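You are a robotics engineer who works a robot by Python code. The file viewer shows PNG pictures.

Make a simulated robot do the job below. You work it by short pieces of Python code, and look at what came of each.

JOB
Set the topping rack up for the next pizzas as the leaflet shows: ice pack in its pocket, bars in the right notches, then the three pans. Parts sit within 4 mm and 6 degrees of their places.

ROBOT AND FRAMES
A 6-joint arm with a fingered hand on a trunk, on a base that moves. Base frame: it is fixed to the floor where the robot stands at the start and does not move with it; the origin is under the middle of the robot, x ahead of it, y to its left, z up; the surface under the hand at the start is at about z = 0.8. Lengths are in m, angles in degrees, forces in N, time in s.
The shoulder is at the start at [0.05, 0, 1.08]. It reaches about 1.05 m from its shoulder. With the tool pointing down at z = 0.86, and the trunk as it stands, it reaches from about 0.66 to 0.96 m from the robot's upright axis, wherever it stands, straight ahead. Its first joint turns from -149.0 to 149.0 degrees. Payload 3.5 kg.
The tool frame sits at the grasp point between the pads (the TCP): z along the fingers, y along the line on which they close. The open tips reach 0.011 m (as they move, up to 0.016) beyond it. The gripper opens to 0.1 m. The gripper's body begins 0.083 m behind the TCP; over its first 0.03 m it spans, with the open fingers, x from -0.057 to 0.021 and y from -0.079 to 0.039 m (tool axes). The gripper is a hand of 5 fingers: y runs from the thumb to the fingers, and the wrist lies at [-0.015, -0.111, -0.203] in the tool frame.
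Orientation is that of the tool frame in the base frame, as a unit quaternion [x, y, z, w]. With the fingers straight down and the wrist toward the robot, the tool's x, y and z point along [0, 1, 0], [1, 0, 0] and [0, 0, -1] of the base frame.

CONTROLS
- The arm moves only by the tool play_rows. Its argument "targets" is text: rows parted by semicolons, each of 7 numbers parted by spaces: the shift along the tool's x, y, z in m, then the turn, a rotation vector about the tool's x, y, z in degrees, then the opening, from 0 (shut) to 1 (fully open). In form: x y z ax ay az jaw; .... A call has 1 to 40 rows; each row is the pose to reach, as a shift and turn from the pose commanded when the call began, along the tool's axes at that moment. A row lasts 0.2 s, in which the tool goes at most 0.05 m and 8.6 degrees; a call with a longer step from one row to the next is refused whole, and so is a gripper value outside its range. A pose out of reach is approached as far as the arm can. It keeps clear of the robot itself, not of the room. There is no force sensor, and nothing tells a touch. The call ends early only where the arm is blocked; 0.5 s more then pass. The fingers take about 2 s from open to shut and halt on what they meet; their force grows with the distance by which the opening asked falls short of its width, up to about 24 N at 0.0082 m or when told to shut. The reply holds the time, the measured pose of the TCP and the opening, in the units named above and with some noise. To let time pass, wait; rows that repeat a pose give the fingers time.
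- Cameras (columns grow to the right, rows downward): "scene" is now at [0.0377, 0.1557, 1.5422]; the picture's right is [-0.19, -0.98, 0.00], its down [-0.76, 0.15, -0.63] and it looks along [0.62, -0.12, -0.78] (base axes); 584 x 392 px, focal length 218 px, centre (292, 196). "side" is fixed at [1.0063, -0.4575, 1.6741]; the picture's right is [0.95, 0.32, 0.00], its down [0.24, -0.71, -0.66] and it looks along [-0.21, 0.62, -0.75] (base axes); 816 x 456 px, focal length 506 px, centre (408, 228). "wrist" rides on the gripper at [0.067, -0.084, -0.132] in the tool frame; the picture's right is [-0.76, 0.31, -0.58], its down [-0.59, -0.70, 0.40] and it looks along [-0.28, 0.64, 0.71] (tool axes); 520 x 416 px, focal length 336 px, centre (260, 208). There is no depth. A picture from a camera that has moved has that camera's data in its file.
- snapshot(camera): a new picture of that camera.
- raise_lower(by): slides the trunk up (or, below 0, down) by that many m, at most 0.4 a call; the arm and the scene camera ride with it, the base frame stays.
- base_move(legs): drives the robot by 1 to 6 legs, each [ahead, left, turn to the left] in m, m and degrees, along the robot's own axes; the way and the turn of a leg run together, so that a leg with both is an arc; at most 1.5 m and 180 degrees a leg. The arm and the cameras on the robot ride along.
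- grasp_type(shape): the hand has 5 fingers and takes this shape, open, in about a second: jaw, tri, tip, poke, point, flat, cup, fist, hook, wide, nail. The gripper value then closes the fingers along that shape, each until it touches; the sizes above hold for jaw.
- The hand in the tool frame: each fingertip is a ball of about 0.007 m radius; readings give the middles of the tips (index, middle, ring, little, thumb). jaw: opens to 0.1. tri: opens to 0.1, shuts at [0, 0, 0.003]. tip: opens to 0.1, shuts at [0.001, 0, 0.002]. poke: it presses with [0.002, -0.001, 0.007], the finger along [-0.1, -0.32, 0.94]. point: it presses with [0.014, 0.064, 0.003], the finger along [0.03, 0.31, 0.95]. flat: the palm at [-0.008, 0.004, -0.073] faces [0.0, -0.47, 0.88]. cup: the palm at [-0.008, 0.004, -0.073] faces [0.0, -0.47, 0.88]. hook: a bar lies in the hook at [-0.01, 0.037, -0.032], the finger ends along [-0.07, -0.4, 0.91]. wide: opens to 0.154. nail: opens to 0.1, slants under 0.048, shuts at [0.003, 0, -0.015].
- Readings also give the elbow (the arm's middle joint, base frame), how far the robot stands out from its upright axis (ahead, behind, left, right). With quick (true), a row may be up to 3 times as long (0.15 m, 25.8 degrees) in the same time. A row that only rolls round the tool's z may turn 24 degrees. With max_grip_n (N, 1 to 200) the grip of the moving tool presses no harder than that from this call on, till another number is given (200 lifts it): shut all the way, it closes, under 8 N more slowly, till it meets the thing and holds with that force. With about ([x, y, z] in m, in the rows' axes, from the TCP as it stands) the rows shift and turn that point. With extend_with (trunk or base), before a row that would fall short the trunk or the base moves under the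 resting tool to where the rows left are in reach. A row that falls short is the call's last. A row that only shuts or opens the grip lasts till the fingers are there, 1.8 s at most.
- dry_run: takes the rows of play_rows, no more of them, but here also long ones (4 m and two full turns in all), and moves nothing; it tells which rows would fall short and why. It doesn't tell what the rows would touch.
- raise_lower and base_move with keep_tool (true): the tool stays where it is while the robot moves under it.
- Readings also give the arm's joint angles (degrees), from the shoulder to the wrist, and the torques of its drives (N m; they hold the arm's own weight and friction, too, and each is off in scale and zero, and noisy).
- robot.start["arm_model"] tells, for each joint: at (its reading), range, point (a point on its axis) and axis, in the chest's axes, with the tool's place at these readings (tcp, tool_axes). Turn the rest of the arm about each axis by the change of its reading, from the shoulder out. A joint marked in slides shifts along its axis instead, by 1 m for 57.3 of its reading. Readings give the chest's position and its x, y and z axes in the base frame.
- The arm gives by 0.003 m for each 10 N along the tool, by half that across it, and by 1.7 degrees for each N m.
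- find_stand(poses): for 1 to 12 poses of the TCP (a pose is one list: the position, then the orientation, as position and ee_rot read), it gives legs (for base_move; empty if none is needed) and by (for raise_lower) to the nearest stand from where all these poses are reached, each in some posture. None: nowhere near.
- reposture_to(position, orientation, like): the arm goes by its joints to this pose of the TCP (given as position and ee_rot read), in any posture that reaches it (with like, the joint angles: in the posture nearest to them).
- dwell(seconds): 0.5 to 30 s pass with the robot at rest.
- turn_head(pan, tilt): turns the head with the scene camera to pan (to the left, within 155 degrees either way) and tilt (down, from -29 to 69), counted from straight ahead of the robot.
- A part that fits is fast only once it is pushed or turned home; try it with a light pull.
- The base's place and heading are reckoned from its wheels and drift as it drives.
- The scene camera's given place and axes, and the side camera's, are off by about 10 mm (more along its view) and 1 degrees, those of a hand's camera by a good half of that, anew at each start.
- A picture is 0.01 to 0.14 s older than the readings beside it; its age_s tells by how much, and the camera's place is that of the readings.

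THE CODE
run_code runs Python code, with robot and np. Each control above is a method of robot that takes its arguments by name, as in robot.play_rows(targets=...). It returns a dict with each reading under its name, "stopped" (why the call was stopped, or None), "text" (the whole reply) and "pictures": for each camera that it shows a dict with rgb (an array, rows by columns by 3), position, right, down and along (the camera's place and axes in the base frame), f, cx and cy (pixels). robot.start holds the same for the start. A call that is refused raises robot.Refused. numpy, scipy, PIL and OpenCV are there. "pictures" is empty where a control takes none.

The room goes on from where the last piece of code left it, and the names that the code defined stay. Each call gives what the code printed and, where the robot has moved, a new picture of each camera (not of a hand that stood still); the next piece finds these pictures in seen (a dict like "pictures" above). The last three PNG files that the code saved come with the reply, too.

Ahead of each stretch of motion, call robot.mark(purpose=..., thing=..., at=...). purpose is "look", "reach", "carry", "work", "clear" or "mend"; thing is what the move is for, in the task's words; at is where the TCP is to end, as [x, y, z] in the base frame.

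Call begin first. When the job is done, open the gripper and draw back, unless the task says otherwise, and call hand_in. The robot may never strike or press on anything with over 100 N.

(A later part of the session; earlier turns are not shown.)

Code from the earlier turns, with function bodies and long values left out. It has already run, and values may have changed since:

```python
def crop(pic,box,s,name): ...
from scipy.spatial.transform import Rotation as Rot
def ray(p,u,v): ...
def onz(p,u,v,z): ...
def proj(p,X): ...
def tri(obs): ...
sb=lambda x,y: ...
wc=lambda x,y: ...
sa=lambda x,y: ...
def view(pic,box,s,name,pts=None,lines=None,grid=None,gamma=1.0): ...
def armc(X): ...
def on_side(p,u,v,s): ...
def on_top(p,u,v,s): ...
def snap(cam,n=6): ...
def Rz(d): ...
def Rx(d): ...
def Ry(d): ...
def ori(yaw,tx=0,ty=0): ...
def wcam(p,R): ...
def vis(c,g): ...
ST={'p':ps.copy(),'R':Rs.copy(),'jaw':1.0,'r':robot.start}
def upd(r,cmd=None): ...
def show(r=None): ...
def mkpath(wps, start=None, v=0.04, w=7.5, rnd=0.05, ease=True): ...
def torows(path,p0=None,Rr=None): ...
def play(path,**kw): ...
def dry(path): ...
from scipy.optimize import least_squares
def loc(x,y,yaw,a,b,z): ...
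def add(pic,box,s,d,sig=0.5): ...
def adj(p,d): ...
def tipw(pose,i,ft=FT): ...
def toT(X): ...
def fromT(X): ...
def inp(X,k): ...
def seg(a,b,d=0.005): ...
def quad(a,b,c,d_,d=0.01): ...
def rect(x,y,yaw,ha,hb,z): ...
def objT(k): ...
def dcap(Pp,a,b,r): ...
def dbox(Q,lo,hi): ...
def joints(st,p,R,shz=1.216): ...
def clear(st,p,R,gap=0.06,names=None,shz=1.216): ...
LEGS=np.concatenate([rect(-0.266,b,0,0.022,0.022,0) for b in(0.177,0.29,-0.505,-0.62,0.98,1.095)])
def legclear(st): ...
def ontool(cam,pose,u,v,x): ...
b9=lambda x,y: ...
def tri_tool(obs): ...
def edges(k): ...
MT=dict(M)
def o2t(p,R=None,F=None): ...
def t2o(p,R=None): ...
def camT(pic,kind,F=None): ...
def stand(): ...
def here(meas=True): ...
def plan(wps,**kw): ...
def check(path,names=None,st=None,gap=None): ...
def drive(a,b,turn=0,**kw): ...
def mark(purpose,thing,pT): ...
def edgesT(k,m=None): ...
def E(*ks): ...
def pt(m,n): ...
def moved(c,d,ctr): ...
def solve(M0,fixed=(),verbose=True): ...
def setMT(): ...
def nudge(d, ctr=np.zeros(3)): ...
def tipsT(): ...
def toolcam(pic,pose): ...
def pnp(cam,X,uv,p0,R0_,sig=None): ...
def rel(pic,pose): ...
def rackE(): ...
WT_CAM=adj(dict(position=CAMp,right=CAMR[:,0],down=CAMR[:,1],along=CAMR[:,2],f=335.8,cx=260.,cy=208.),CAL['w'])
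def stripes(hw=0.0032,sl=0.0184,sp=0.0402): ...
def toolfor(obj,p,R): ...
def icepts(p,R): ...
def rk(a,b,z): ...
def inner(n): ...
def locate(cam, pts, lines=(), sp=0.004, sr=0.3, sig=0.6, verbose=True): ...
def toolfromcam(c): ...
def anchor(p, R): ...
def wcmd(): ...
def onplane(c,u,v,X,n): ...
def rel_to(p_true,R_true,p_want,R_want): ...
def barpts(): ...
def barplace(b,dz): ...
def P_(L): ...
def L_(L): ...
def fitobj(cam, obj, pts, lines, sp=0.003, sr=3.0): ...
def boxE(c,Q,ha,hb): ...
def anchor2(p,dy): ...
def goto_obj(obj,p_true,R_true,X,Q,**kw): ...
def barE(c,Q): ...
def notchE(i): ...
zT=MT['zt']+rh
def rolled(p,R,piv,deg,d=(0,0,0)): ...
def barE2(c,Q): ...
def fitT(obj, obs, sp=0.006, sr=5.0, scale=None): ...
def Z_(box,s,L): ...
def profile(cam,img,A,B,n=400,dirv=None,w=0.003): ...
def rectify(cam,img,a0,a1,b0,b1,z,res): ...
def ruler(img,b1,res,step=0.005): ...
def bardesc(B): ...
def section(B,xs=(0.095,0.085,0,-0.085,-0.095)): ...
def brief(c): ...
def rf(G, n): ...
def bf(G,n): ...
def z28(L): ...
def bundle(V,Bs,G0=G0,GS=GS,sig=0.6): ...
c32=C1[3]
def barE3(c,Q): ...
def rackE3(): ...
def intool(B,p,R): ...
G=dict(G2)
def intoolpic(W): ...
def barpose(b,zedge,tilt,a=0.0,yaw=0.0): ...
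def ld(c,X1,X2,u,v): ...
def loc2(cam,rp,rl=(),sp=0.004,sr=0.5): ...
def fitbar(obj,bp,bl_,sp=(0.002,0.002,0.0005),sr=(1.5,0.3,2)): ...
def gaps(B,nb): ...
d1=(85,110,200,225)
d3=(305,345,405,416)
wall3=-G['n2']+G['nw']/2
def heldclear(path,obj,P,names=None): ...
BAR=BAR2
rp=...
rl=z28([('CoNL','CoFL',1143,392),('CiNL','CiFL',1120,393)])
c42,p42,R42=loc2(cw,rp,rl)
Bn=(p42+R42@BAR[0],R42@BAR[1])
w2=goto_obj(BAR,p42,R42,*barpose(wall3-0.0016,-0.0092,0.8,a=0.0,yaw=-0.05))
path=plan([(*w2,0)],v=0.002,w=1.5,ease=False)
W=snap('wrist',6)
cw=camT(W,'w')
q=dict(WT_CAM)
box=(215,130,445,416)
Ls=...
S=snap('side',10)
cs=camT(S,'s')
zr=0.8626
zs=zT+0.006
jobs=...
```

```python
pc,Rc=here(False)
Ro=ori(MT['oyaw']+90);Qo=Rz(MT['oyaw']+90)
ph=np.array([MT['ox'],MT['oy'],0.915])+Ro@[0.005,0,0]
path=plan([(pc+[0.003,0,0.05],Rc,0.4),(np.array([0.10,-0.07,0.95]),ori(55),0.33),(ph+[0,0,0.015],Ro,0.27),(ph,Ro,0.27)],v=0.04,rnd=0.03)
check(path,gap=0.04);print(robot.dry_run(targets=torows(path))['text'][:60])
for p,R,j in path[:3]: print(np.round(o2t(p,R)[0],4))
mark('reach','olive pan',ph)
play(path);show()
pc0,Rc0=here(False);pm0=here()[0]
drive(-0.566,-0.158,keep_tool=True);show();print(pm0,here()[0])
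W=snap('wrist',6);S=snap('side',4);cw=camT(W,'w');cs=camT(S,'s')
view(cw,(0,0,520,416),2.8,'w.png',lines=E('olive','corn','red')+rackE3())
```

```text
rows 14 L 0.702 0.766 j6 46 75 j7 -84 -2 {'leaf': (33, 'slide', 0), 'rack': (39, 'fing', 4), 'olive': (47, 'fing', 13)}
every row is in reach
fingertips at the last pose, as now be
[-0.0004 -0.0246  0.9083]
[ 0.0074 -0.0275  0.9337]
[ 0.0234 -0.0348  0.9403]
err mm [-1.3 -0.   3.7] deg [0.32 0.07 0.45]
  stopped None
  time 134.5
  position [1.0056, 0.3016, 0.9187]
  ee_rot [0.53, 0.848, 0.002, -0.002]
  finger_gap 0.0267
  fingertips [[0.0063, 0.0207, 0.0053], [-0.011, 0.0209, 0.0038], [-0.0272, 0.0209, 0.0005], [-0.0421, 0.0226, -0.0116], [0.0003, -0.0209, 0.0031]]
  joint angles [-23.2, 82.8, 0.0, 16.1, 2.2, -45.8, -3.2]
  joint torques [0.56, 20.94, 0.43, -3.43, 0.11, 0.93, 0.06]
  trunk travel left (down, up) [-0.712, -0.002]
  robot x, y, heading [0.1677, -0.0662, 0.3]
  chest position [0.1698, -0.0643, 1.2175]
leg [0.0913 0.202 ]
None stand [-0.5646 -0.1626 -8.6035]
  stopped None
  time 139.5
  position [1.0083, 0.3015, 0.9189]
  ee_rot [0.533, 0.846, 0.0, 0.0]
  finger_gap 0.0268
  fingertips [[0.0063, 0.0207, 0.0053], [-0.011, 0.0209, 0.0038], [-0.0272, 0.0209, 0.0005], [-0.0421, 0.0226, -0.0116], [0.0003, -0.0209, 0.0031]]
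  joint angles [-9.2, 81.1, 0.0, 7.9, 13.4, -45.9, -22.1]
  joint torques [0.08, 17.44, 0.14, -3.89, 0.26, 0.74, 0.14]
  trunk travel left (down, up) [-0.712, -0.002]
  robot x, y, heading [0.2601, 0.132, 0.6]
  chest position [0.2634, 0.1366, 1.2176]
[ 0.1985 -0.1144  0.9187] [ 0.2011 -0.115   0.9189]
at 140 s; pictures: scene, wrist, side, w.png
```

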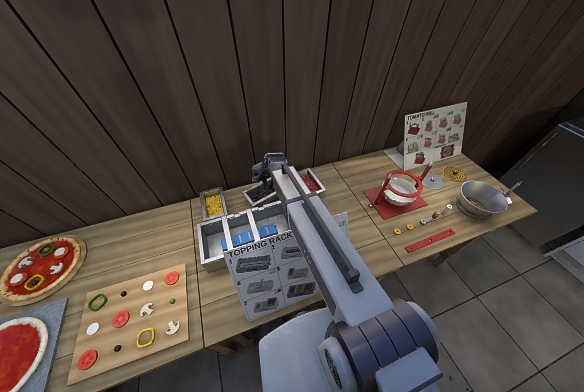

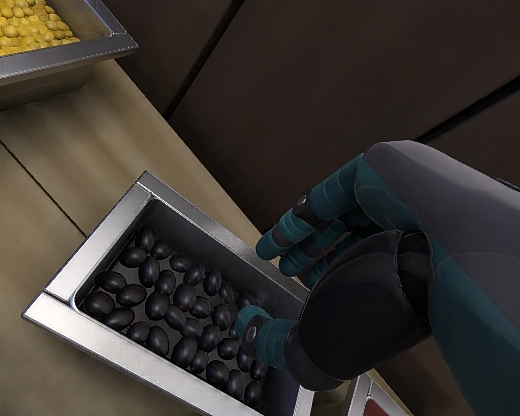

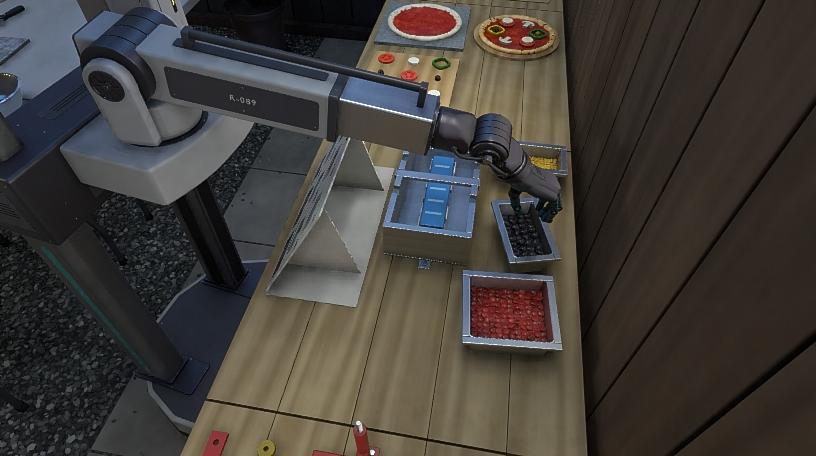

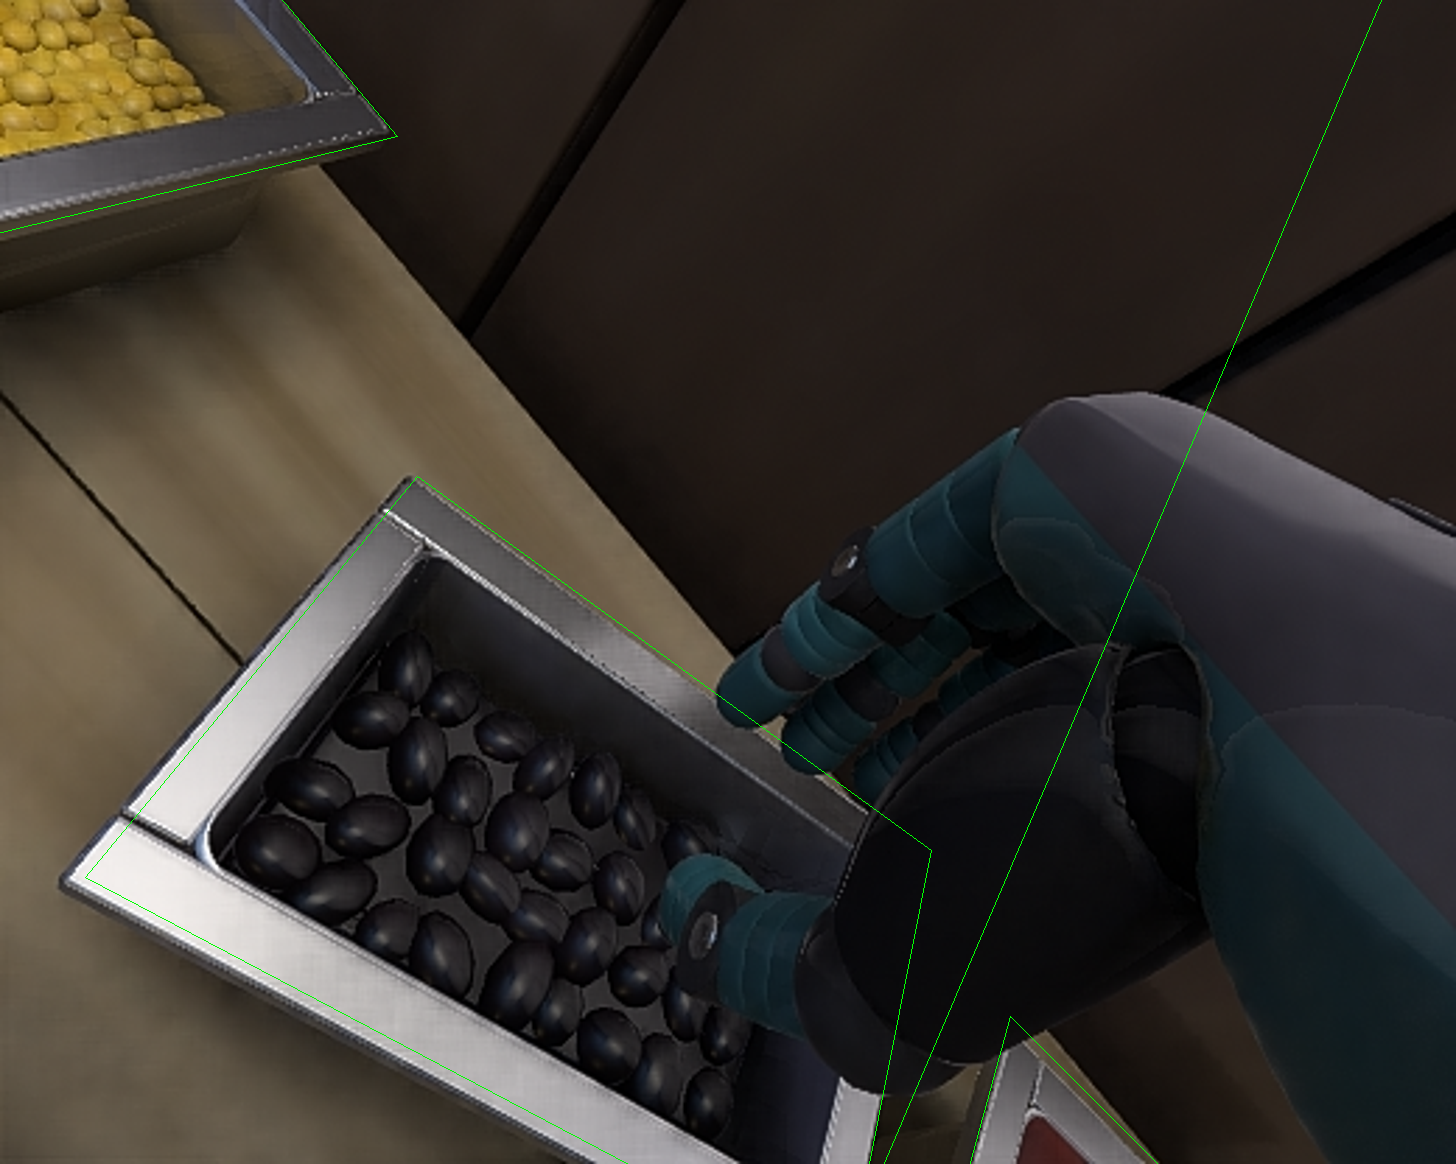

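```python
d1=(10,255,130,375);d2=(110,160,220,260);d3=(240,340,420,416)
view(cw,d1,11,'w1.png',gamma=0.8)
view(cw,d2,12,'w2.png',gamma=0.6)
view(cw,d3,8,'w3.png',gamma=0.6)
```

```text
at 140 s; pictures: w1.png, w2.png, w3.png
```

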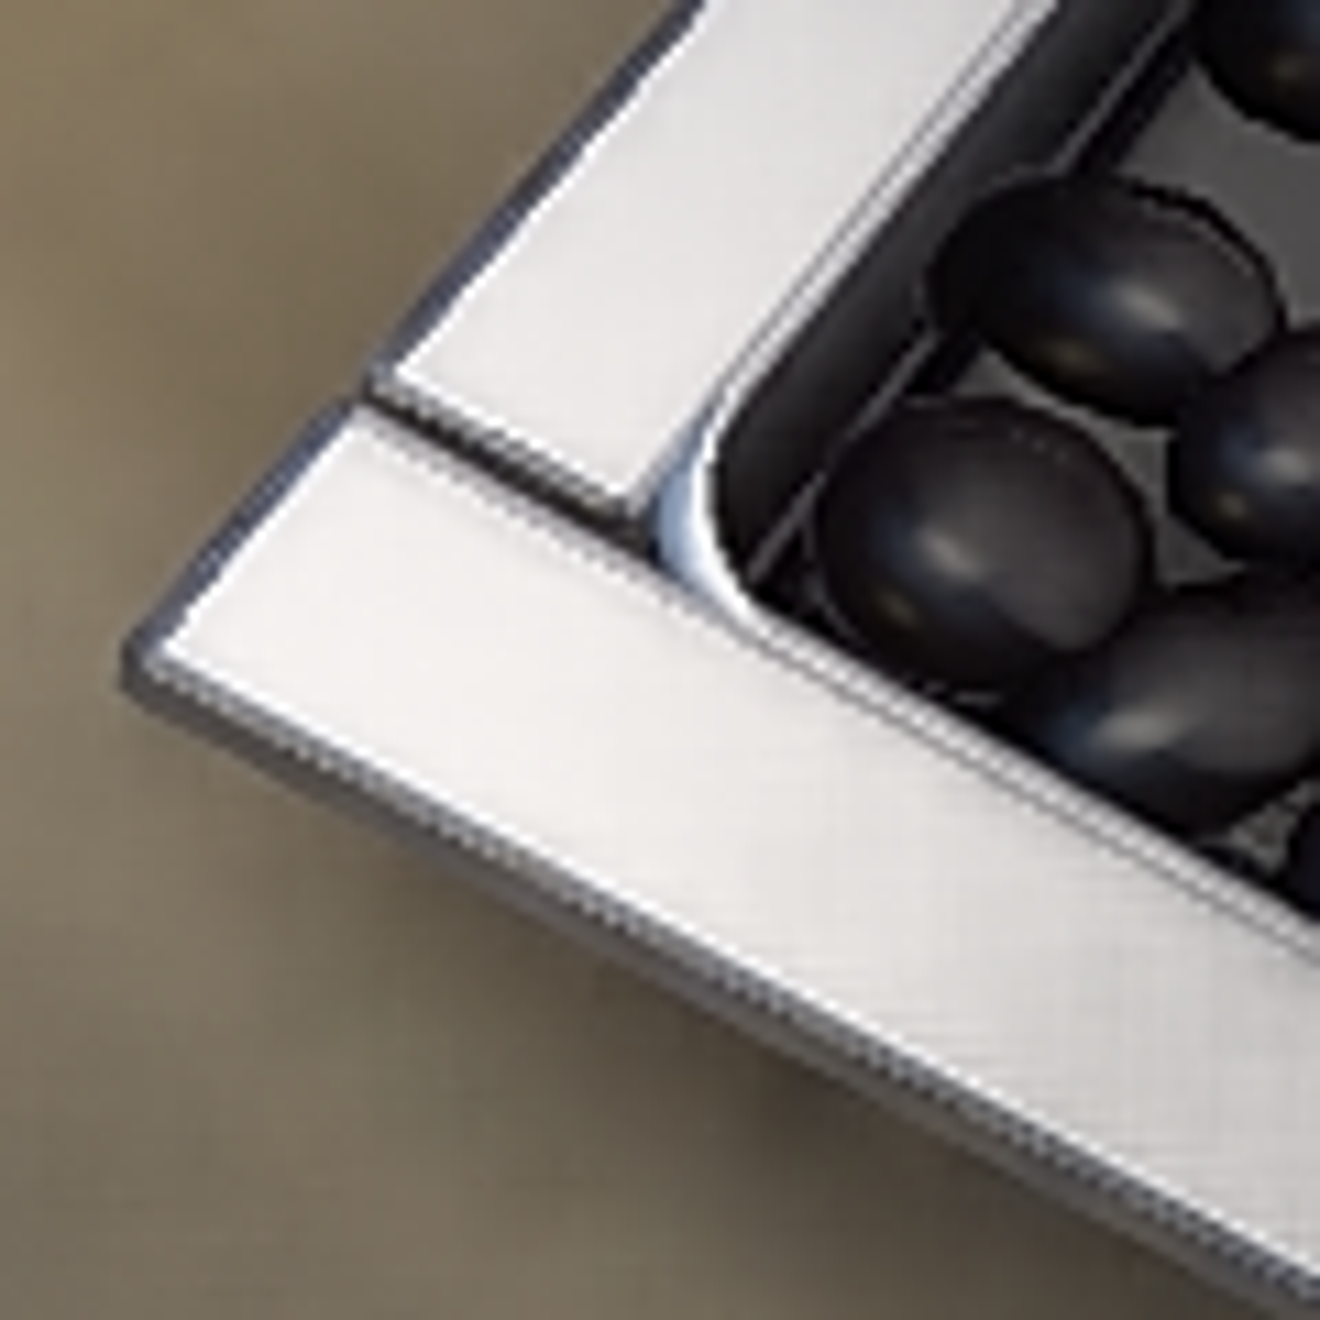

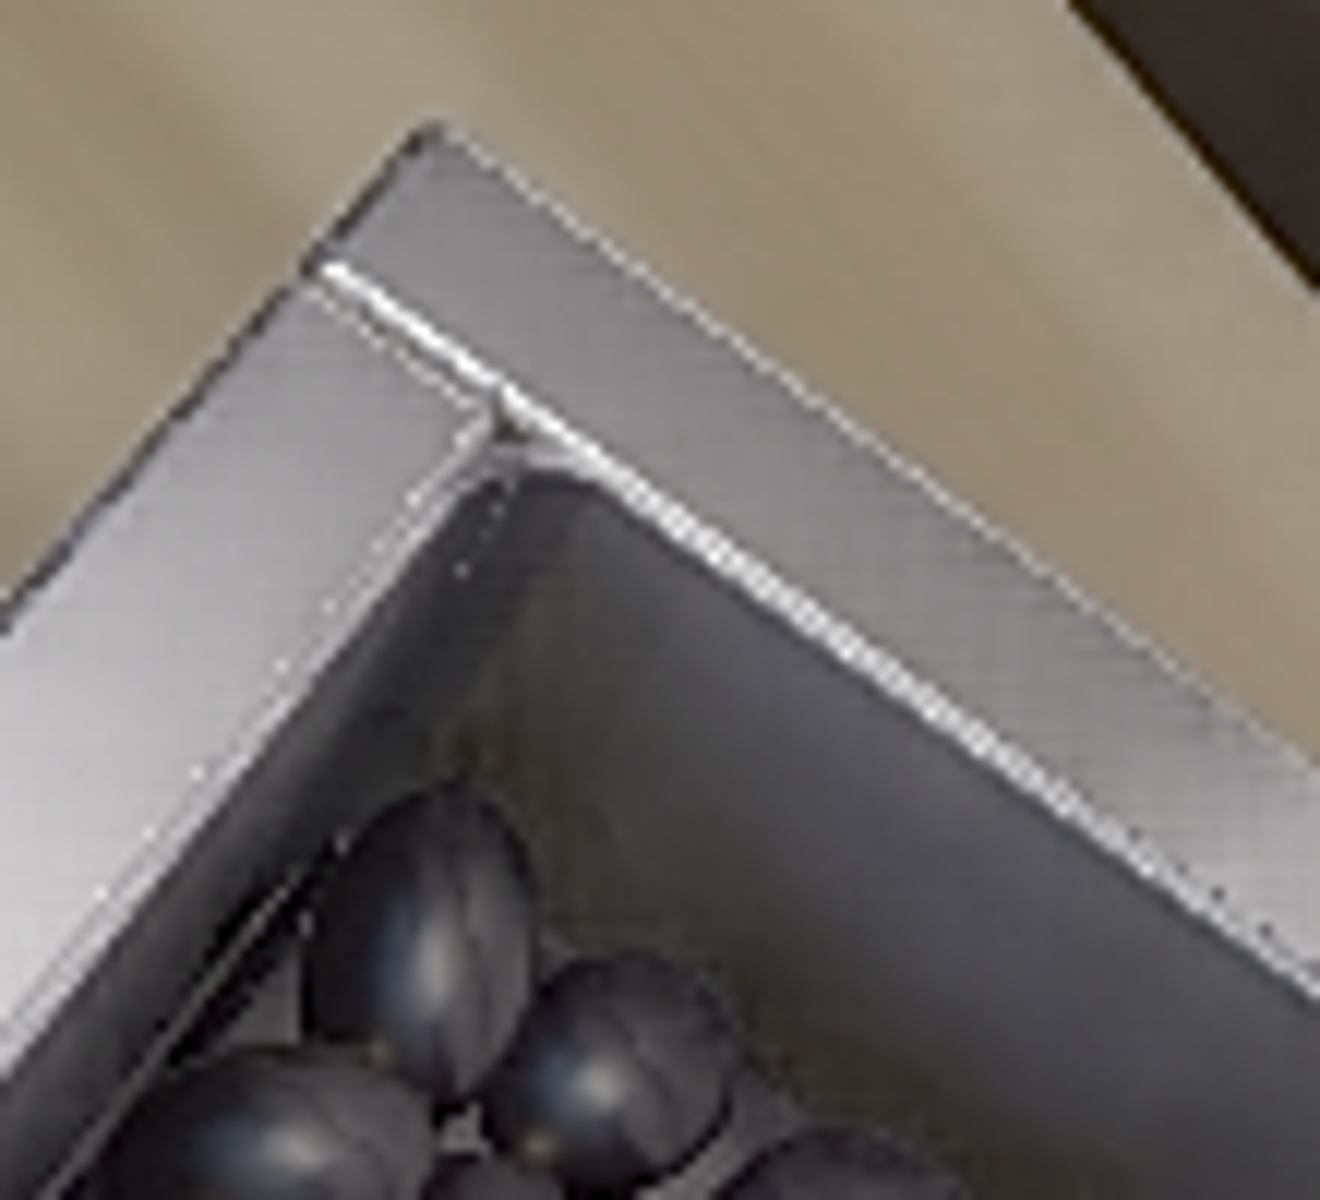

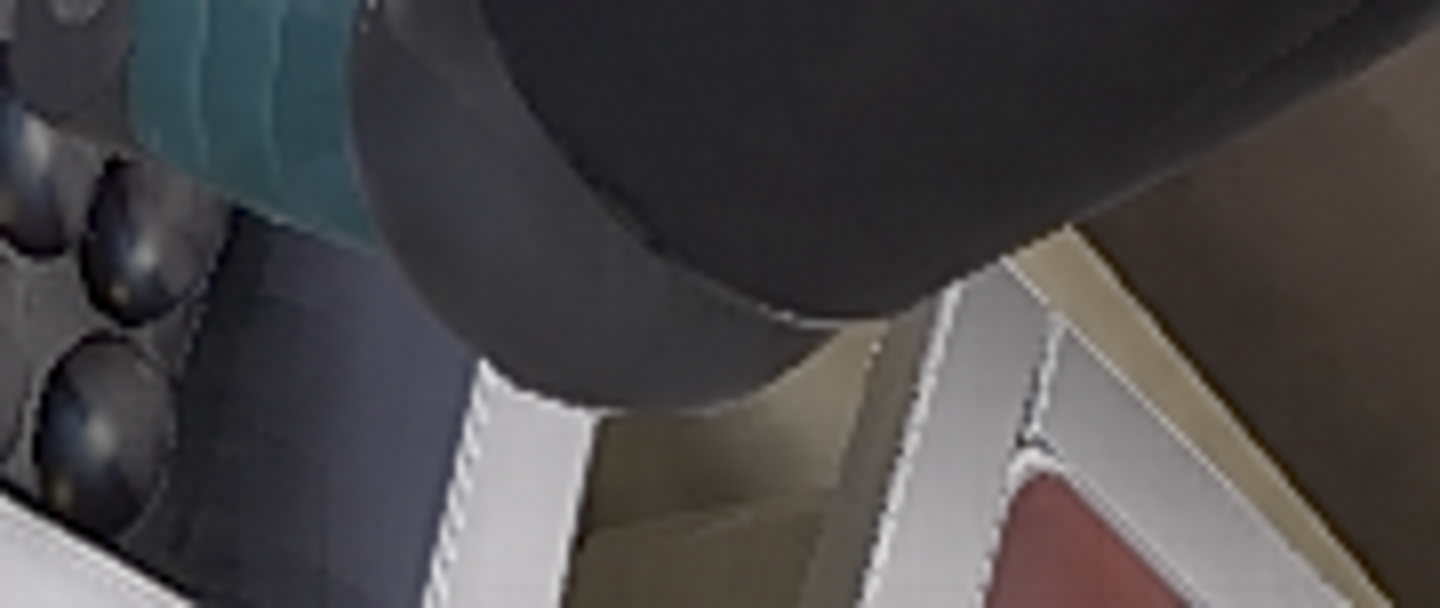

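```python
PD=dict(pa=0.0881,ps=0.0533,pl=0.0807,rw=0.0145,rt=0.006)
def pf(D,n,big=False):
    # n: end (n/f), side (R thumb / L fingers), t top outer, b bottom outer, i inner top
    sx=1 if n[0]=='n' else -1;sy=1 if n[1]=='R' else -1;w=D['pl'] if big else D['ps'];i=D['rw']*(n[2]=='i')
    return np.array([sx*(D['pa']-i),sy*(w-i),-D['rt']*(n[2]=='b')])
def panE(c,Q,big=False,D=None):
    D=D or PD;return [[c+Q@pf(D,n+t,big) for n in('nR','nL','fL','fR','nR')] for t in'ti']
eg=lambda s,t: {'n':('nR'+t,'nL'+t),'f':('fR'+t,'fL'+t),'R':('nR'+t,'fR'+t),'L':('nL'+t,'fL'+t)}[s]
def fitpan(obj,bp,bl_,big=False,sp=(0.01,0.01,0.01),sr=(3,3,5),sd=(1e-5,)*4,cam=None):
    q,Q=obj;cam=cam or WT_CAM;ks=['pa','pl' if big else 'ps','rw','rt']
    def mk(x): return q+x[:3],Rot.from_rotvec(x[3:6]).as_matrix()@Q
    def dm(x): D=dict(PD);D.update({k_:PD[k_]+x[6+i] for i,k_ in enumerate(ks)});return D
    def res(x):
        a,A=mk(x);D=dm(x);Wd=lambda n:a+A@pf(D,n,big)
        return np.concatenate([proj(cam,Wd(n))-[u,w] for n,u,w in bp]+[ld(cam,Wd(m),Wd(n),u,w) for m,n,u,w in bl_])
    pri=np.r_[sp,np.radians(sr),sd]
    s=least_squares(lambda x:np.r_[res(x)/0.5,x/pri],np.zeros(10),x_scale=pri,loss='soft_l1',f_scale=2);e=np.sqrt(np.diag(np.linalg.inv(s.jac.T@s.jac)))
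    print('moved',np.round(s.x[:3]*1000,1),np.round(np.degrees(s.x[3:6]),2),'sd',np.round(e[:3]*1000,1),np.round(np.degrees(e[3:6]),2),{k_:round(v*1000,1) for k_,v in dm(s.x).items()},np.round(res(s.x),1));return mk(s.x),dm(s.x)
bp=Z_(d1,11,[('nRt',133,657)])+Z_(d2,12,[('nLt',432,118)])
bl_=Z_(d1,11,[(*eg('n','t'),680,5),(*eg('R','t'),1318,1295),(*eg('R','b'),1270,1318),(*eg('R','i'),1318,920),(*eg('n','i'),1060,3)])+Z_(d2,12,[(*eg('L','t'),1318,760),(*eg('L','i'),1318,1000),(*eg('n','i'),2,1085)])+Z_(d3,8,[(*eg('f','i'),480,360),(*eg('f','i'),420,605),(*eg('f','t'),603,420),(*eg('f','t'),560,605),(*eg('R','i'),195,605)])+z28([(*eg('L','t'),866,812),(*eg('L','i'),845,850),(*eg('R','t'),585,1160)])
OL=(np.array([MT['ox'],MT['oy'],zr]),Rz(MT['oyaw']+180))
pm,Rm=here();pm=pm-[0,0,0.0022];g=intool(OL,pm,Rm)
O1,D1=fitpan(g,bp,bl_,sr=(0.5,0.5,3),sd=(1e-5,0.001,0.002,0.002));intool(O1,np.zeros(3),np.eye(3))
O2,D2=fitpan(g,bp,bl_,sp=(0.01,0.01,0.001),sr=(0.5,0.5,3),sd=(0.002,0.002,0.002,0.002));intool(O2,np.zeros(3),np.eye(3))
```

```text
bar in tool [-4.3 -1.2 54.1] [0.   0.   0.04]
moved [ 3.2 -2.6 -0.3] [0.05 0.15 0.52] sd [0.1 0.3 0.5] [0.45 0.31 0.13] {'pa': np.float64(88.1), 'ps': np.float64(53.1), 'pl': 80.7, 'rw': np.float64(13.5), 'rt': np.float64(9.9)} [-0.5 -0.1  0.3 -0.2 -0.5  0.   0.7 -0.1 -0.1 -0.5 -0.5 -0.  -0.1 -0.3  0.5 -0.1  0.3  0.   0.7 -0.8]
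bar in tool [-1.1 -3.8 53.8] [0.05 0.15 0.56]
moved [ 3.1 -2.5 -0. ] [0.04 0.16 0.52] sd [0.4 0.4 1. ] [0.46 0.31 0.13] {'pa': np.float64(88.2), 'ps': np.float64(53.2), 'pl': 80.7, 'rw': np.float64(13.5), 'rt': np.float64(9.9)} [-0.5 -0.1  0.2 -0.2 -0.5  0.   0.7 -0.1 -0.1 -0.5 -0.5 -0.  -0.1 -0.3  0.5 -0.1  0.3  0.   0.6 -0.8]
bar in tool [-1.2 -3.7 54.1] [0.04 0.16 0.56]
at 140 s; pictures: none, as the robot has not moved
```

```python
PD['rw']=0.0135;PD['ps']=0.0532
pc,Rc=here(False)
d=O1[0]-np.array([-0.005,0.0005,-0.005])
pw=pc+Rc@d;Rw=Rc@Rz(0.55)
path=plan([(pw+[0,0,0.025],Rw,0.27),(pw,Rw,0.33)],v=0.016,rnd=0.008);check(path,gap=0.03)
mark('reach','olive pan',pw)
o=path[-1][:2]
play(path+[(*o,0.46)],max_grip_n=200);print(ST['r']['fingertips'],ST['r']['finger_gap'])
W0=snap('wrist',4)
play([(*o,0.60),(*o,0.60)]);show()
W=snap('wrist',6);S=snap('side',4);cw=camT(W,'w');cs=camT(S,'s')
PAN=(np.array([-0.005,0.0005,-0.005]),np.diag([1.,-1,-1]))
view(intoolpic(W0),(0,0,520,416),2.8,'w0.png',lines=panE(*PAN),gamma=0.7)
view(intoolpic(W),(0,0,520,416),2.8,'w.png',lines=panE(*PAN),gamma=0.7)
view(cs,(470,150,590,280),10,'s.png',gamma=0.7)
```

```text
rows 6 L 0.621 0.627 j6 41 45 j7 -22 -21 {'leaf': (17, 'boom', 5), 'olive': (18, 'thumb', 5)}
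err mm [-1.8 -0.3  2.9] deg [0.   0.   0.04]
[[0.0057, 0.0236, 0.0034], [-0.011, 0.0261, 0.003], [-0.0271, 0.0306, 0.0008], [-0.0422, 0.0323, -0.0119], [0.0015, -0.0229, 0.0006]] 0.0407
err mm [-0.7 -0.7  4.8] deg [-0.1   0.06 -0.12]
  stopped None
  time 143.8
  position [1.002, 0.3025, 0.8649]
  ee_rot [0.538, 0.843, -0.001, 0.0]
  finger_gap 0.0492
  fingertips [[0.0063, 0.0284, 0.0044], [-0.011, 0.0312, 0.0032], [-0.0281, 0.0345, -0.0004], [-0.0426, 0.0392, -0.0142], [0.0005, -0.0249, 0.0017]]
  joint angles [-9.6, 76.1, 0.0, 8.2, 13.5, -40.9, -22.2]
  joint torques [0.42, 16.33, 0.42, -3.64, 0.38, 0.79, 0.1]
  trunk travel left (down, up) [-0.712, -0.002]
  robot x, y, heading [0.2601, 0.1319, 0.6]
  chest position [0.2619, 0.1357, 1.2168]
at 144 s; pictures: scene, wrist, side, w0.png, w.png, s.png
```

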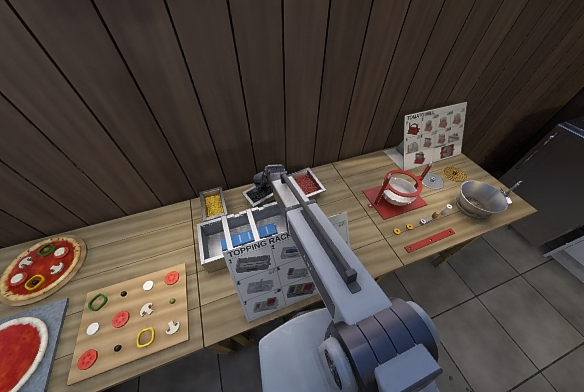

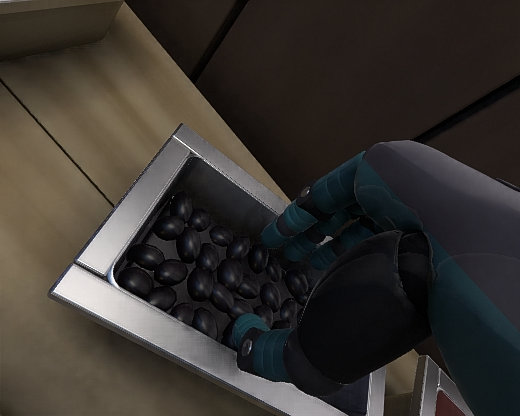

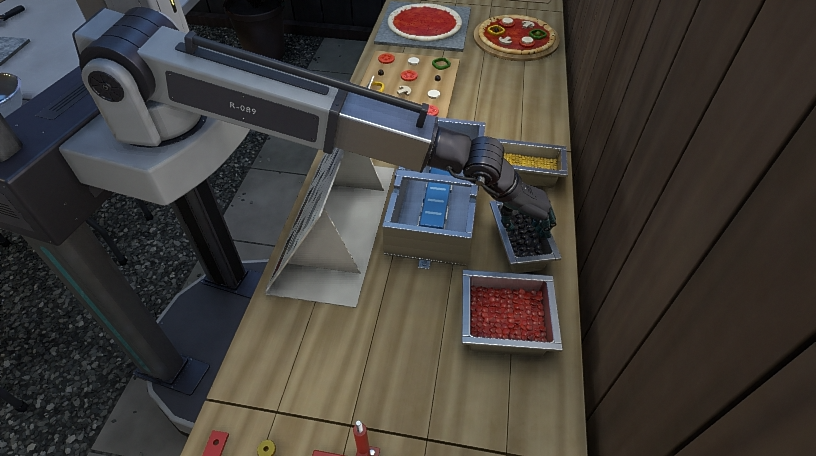

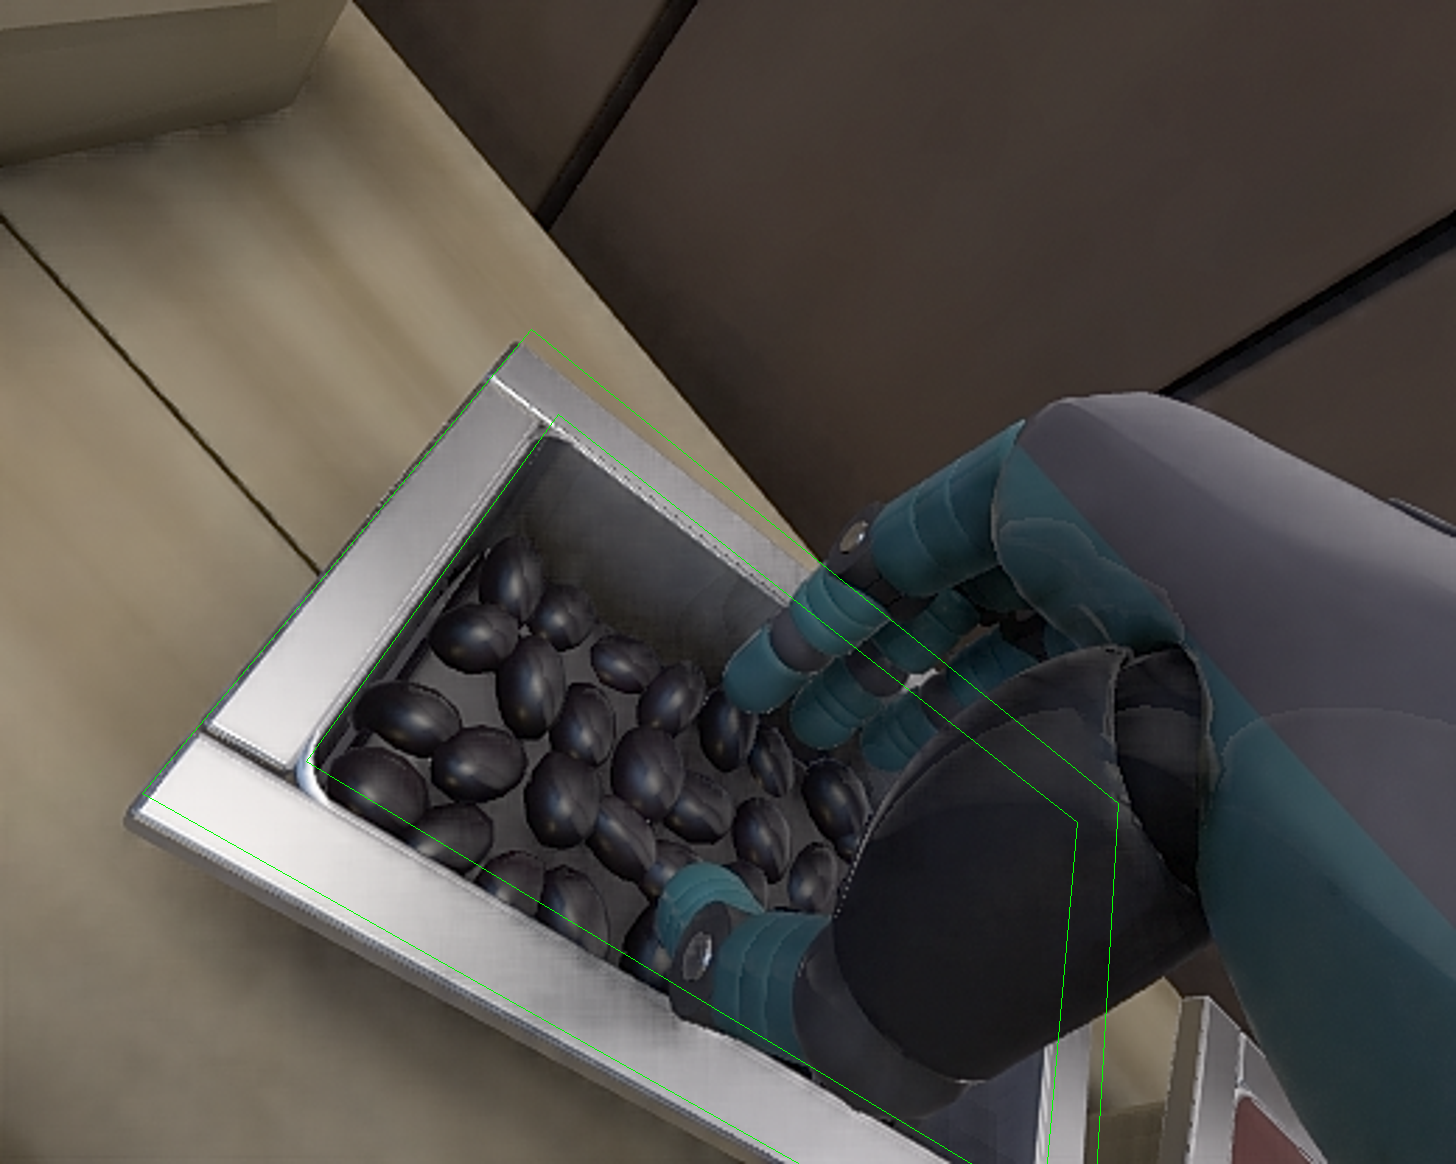

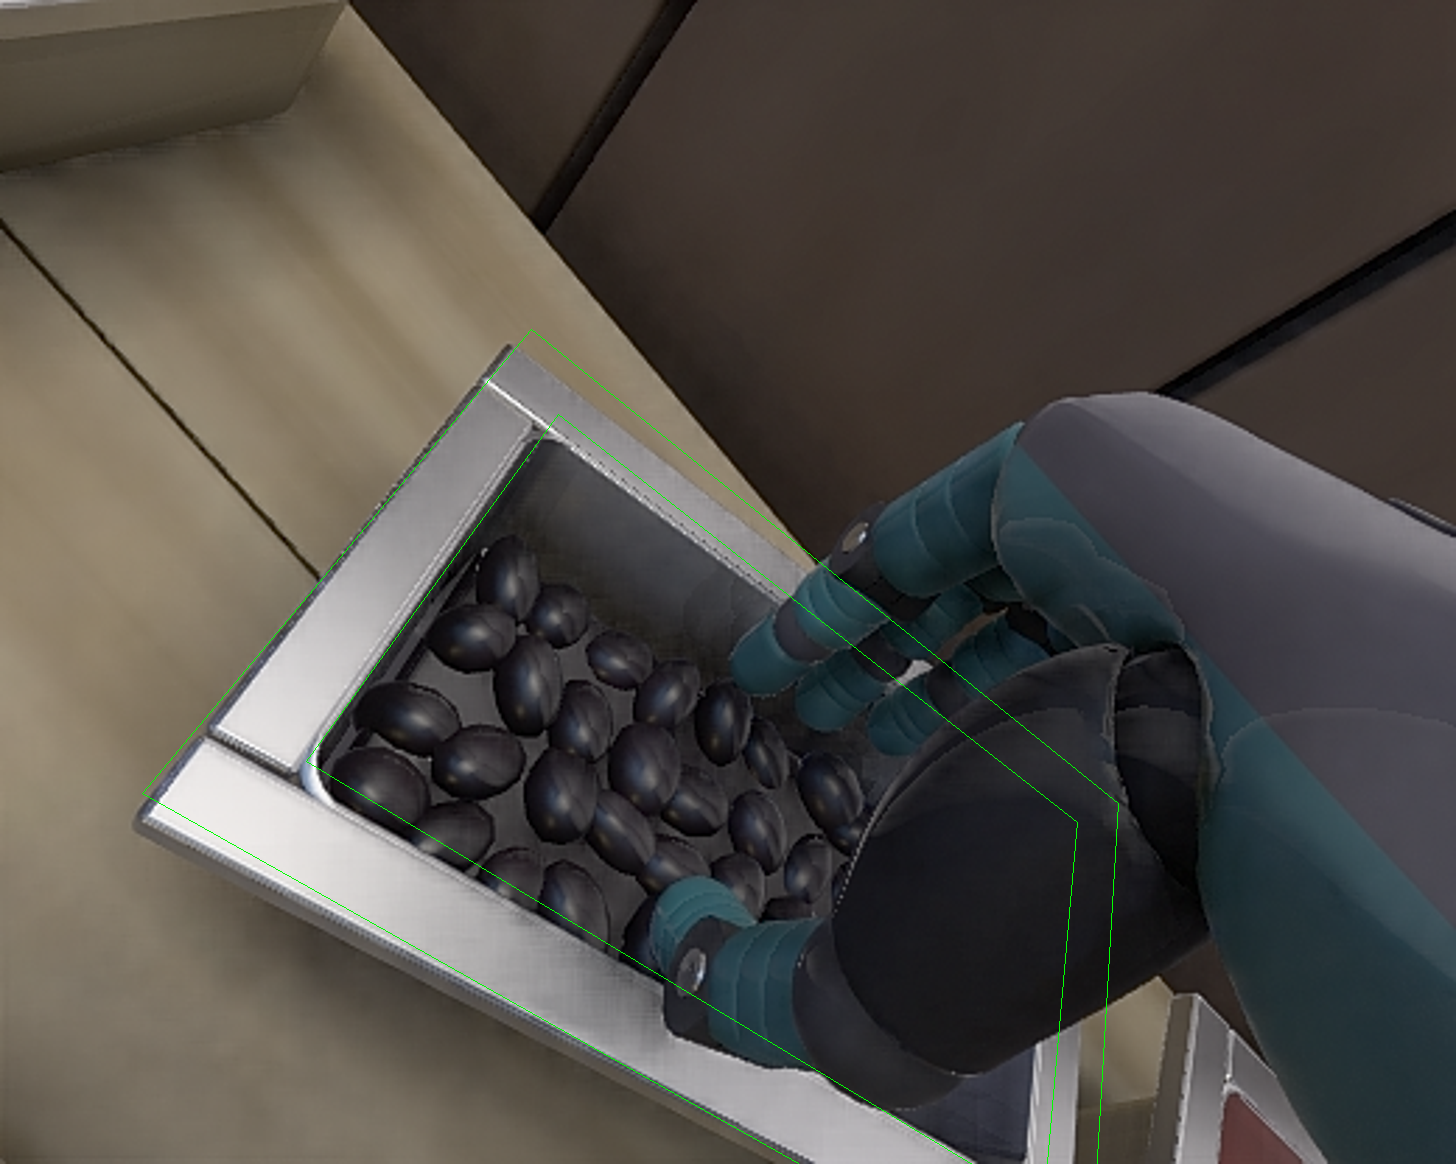

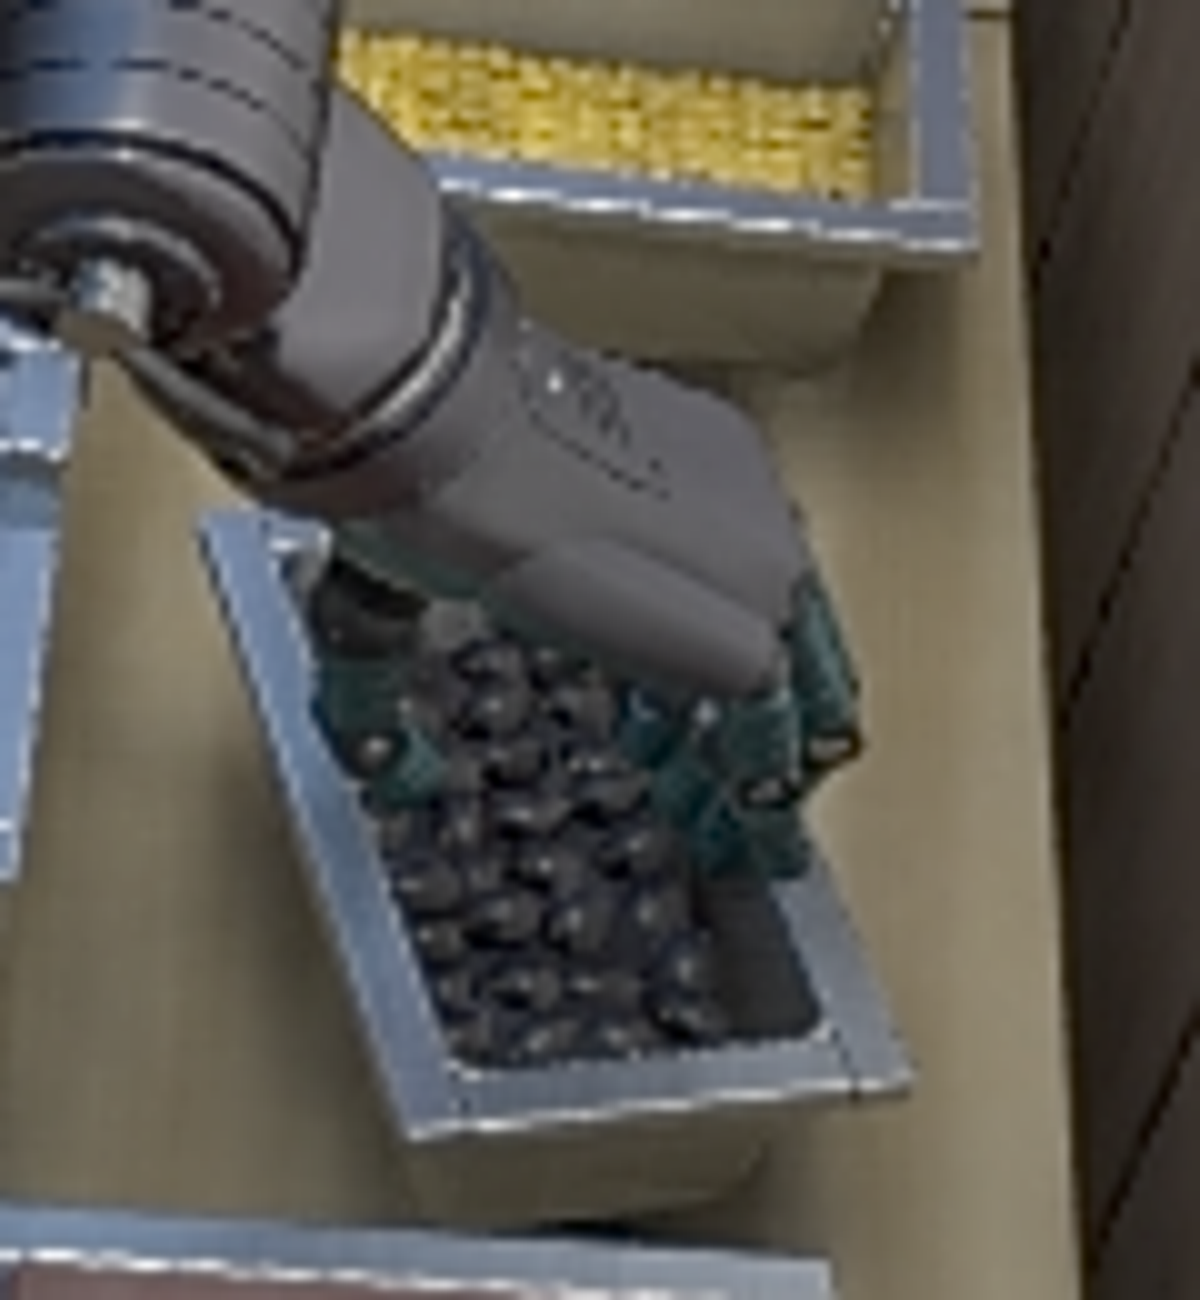

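```python
d1=(35,235,155,355);d2=(145,110,255,210);d3=(300,335,480,416)
view(cw,d1,11,'w1.png',gamma=0.8)
view(cw,d2,12,'w2.png',gamma=0.6)
view(cw,d3,8,'w3.png',gamma=0.6)
```

```text
at 144 s; pictures: w1.png, w2.png, w3.png
```

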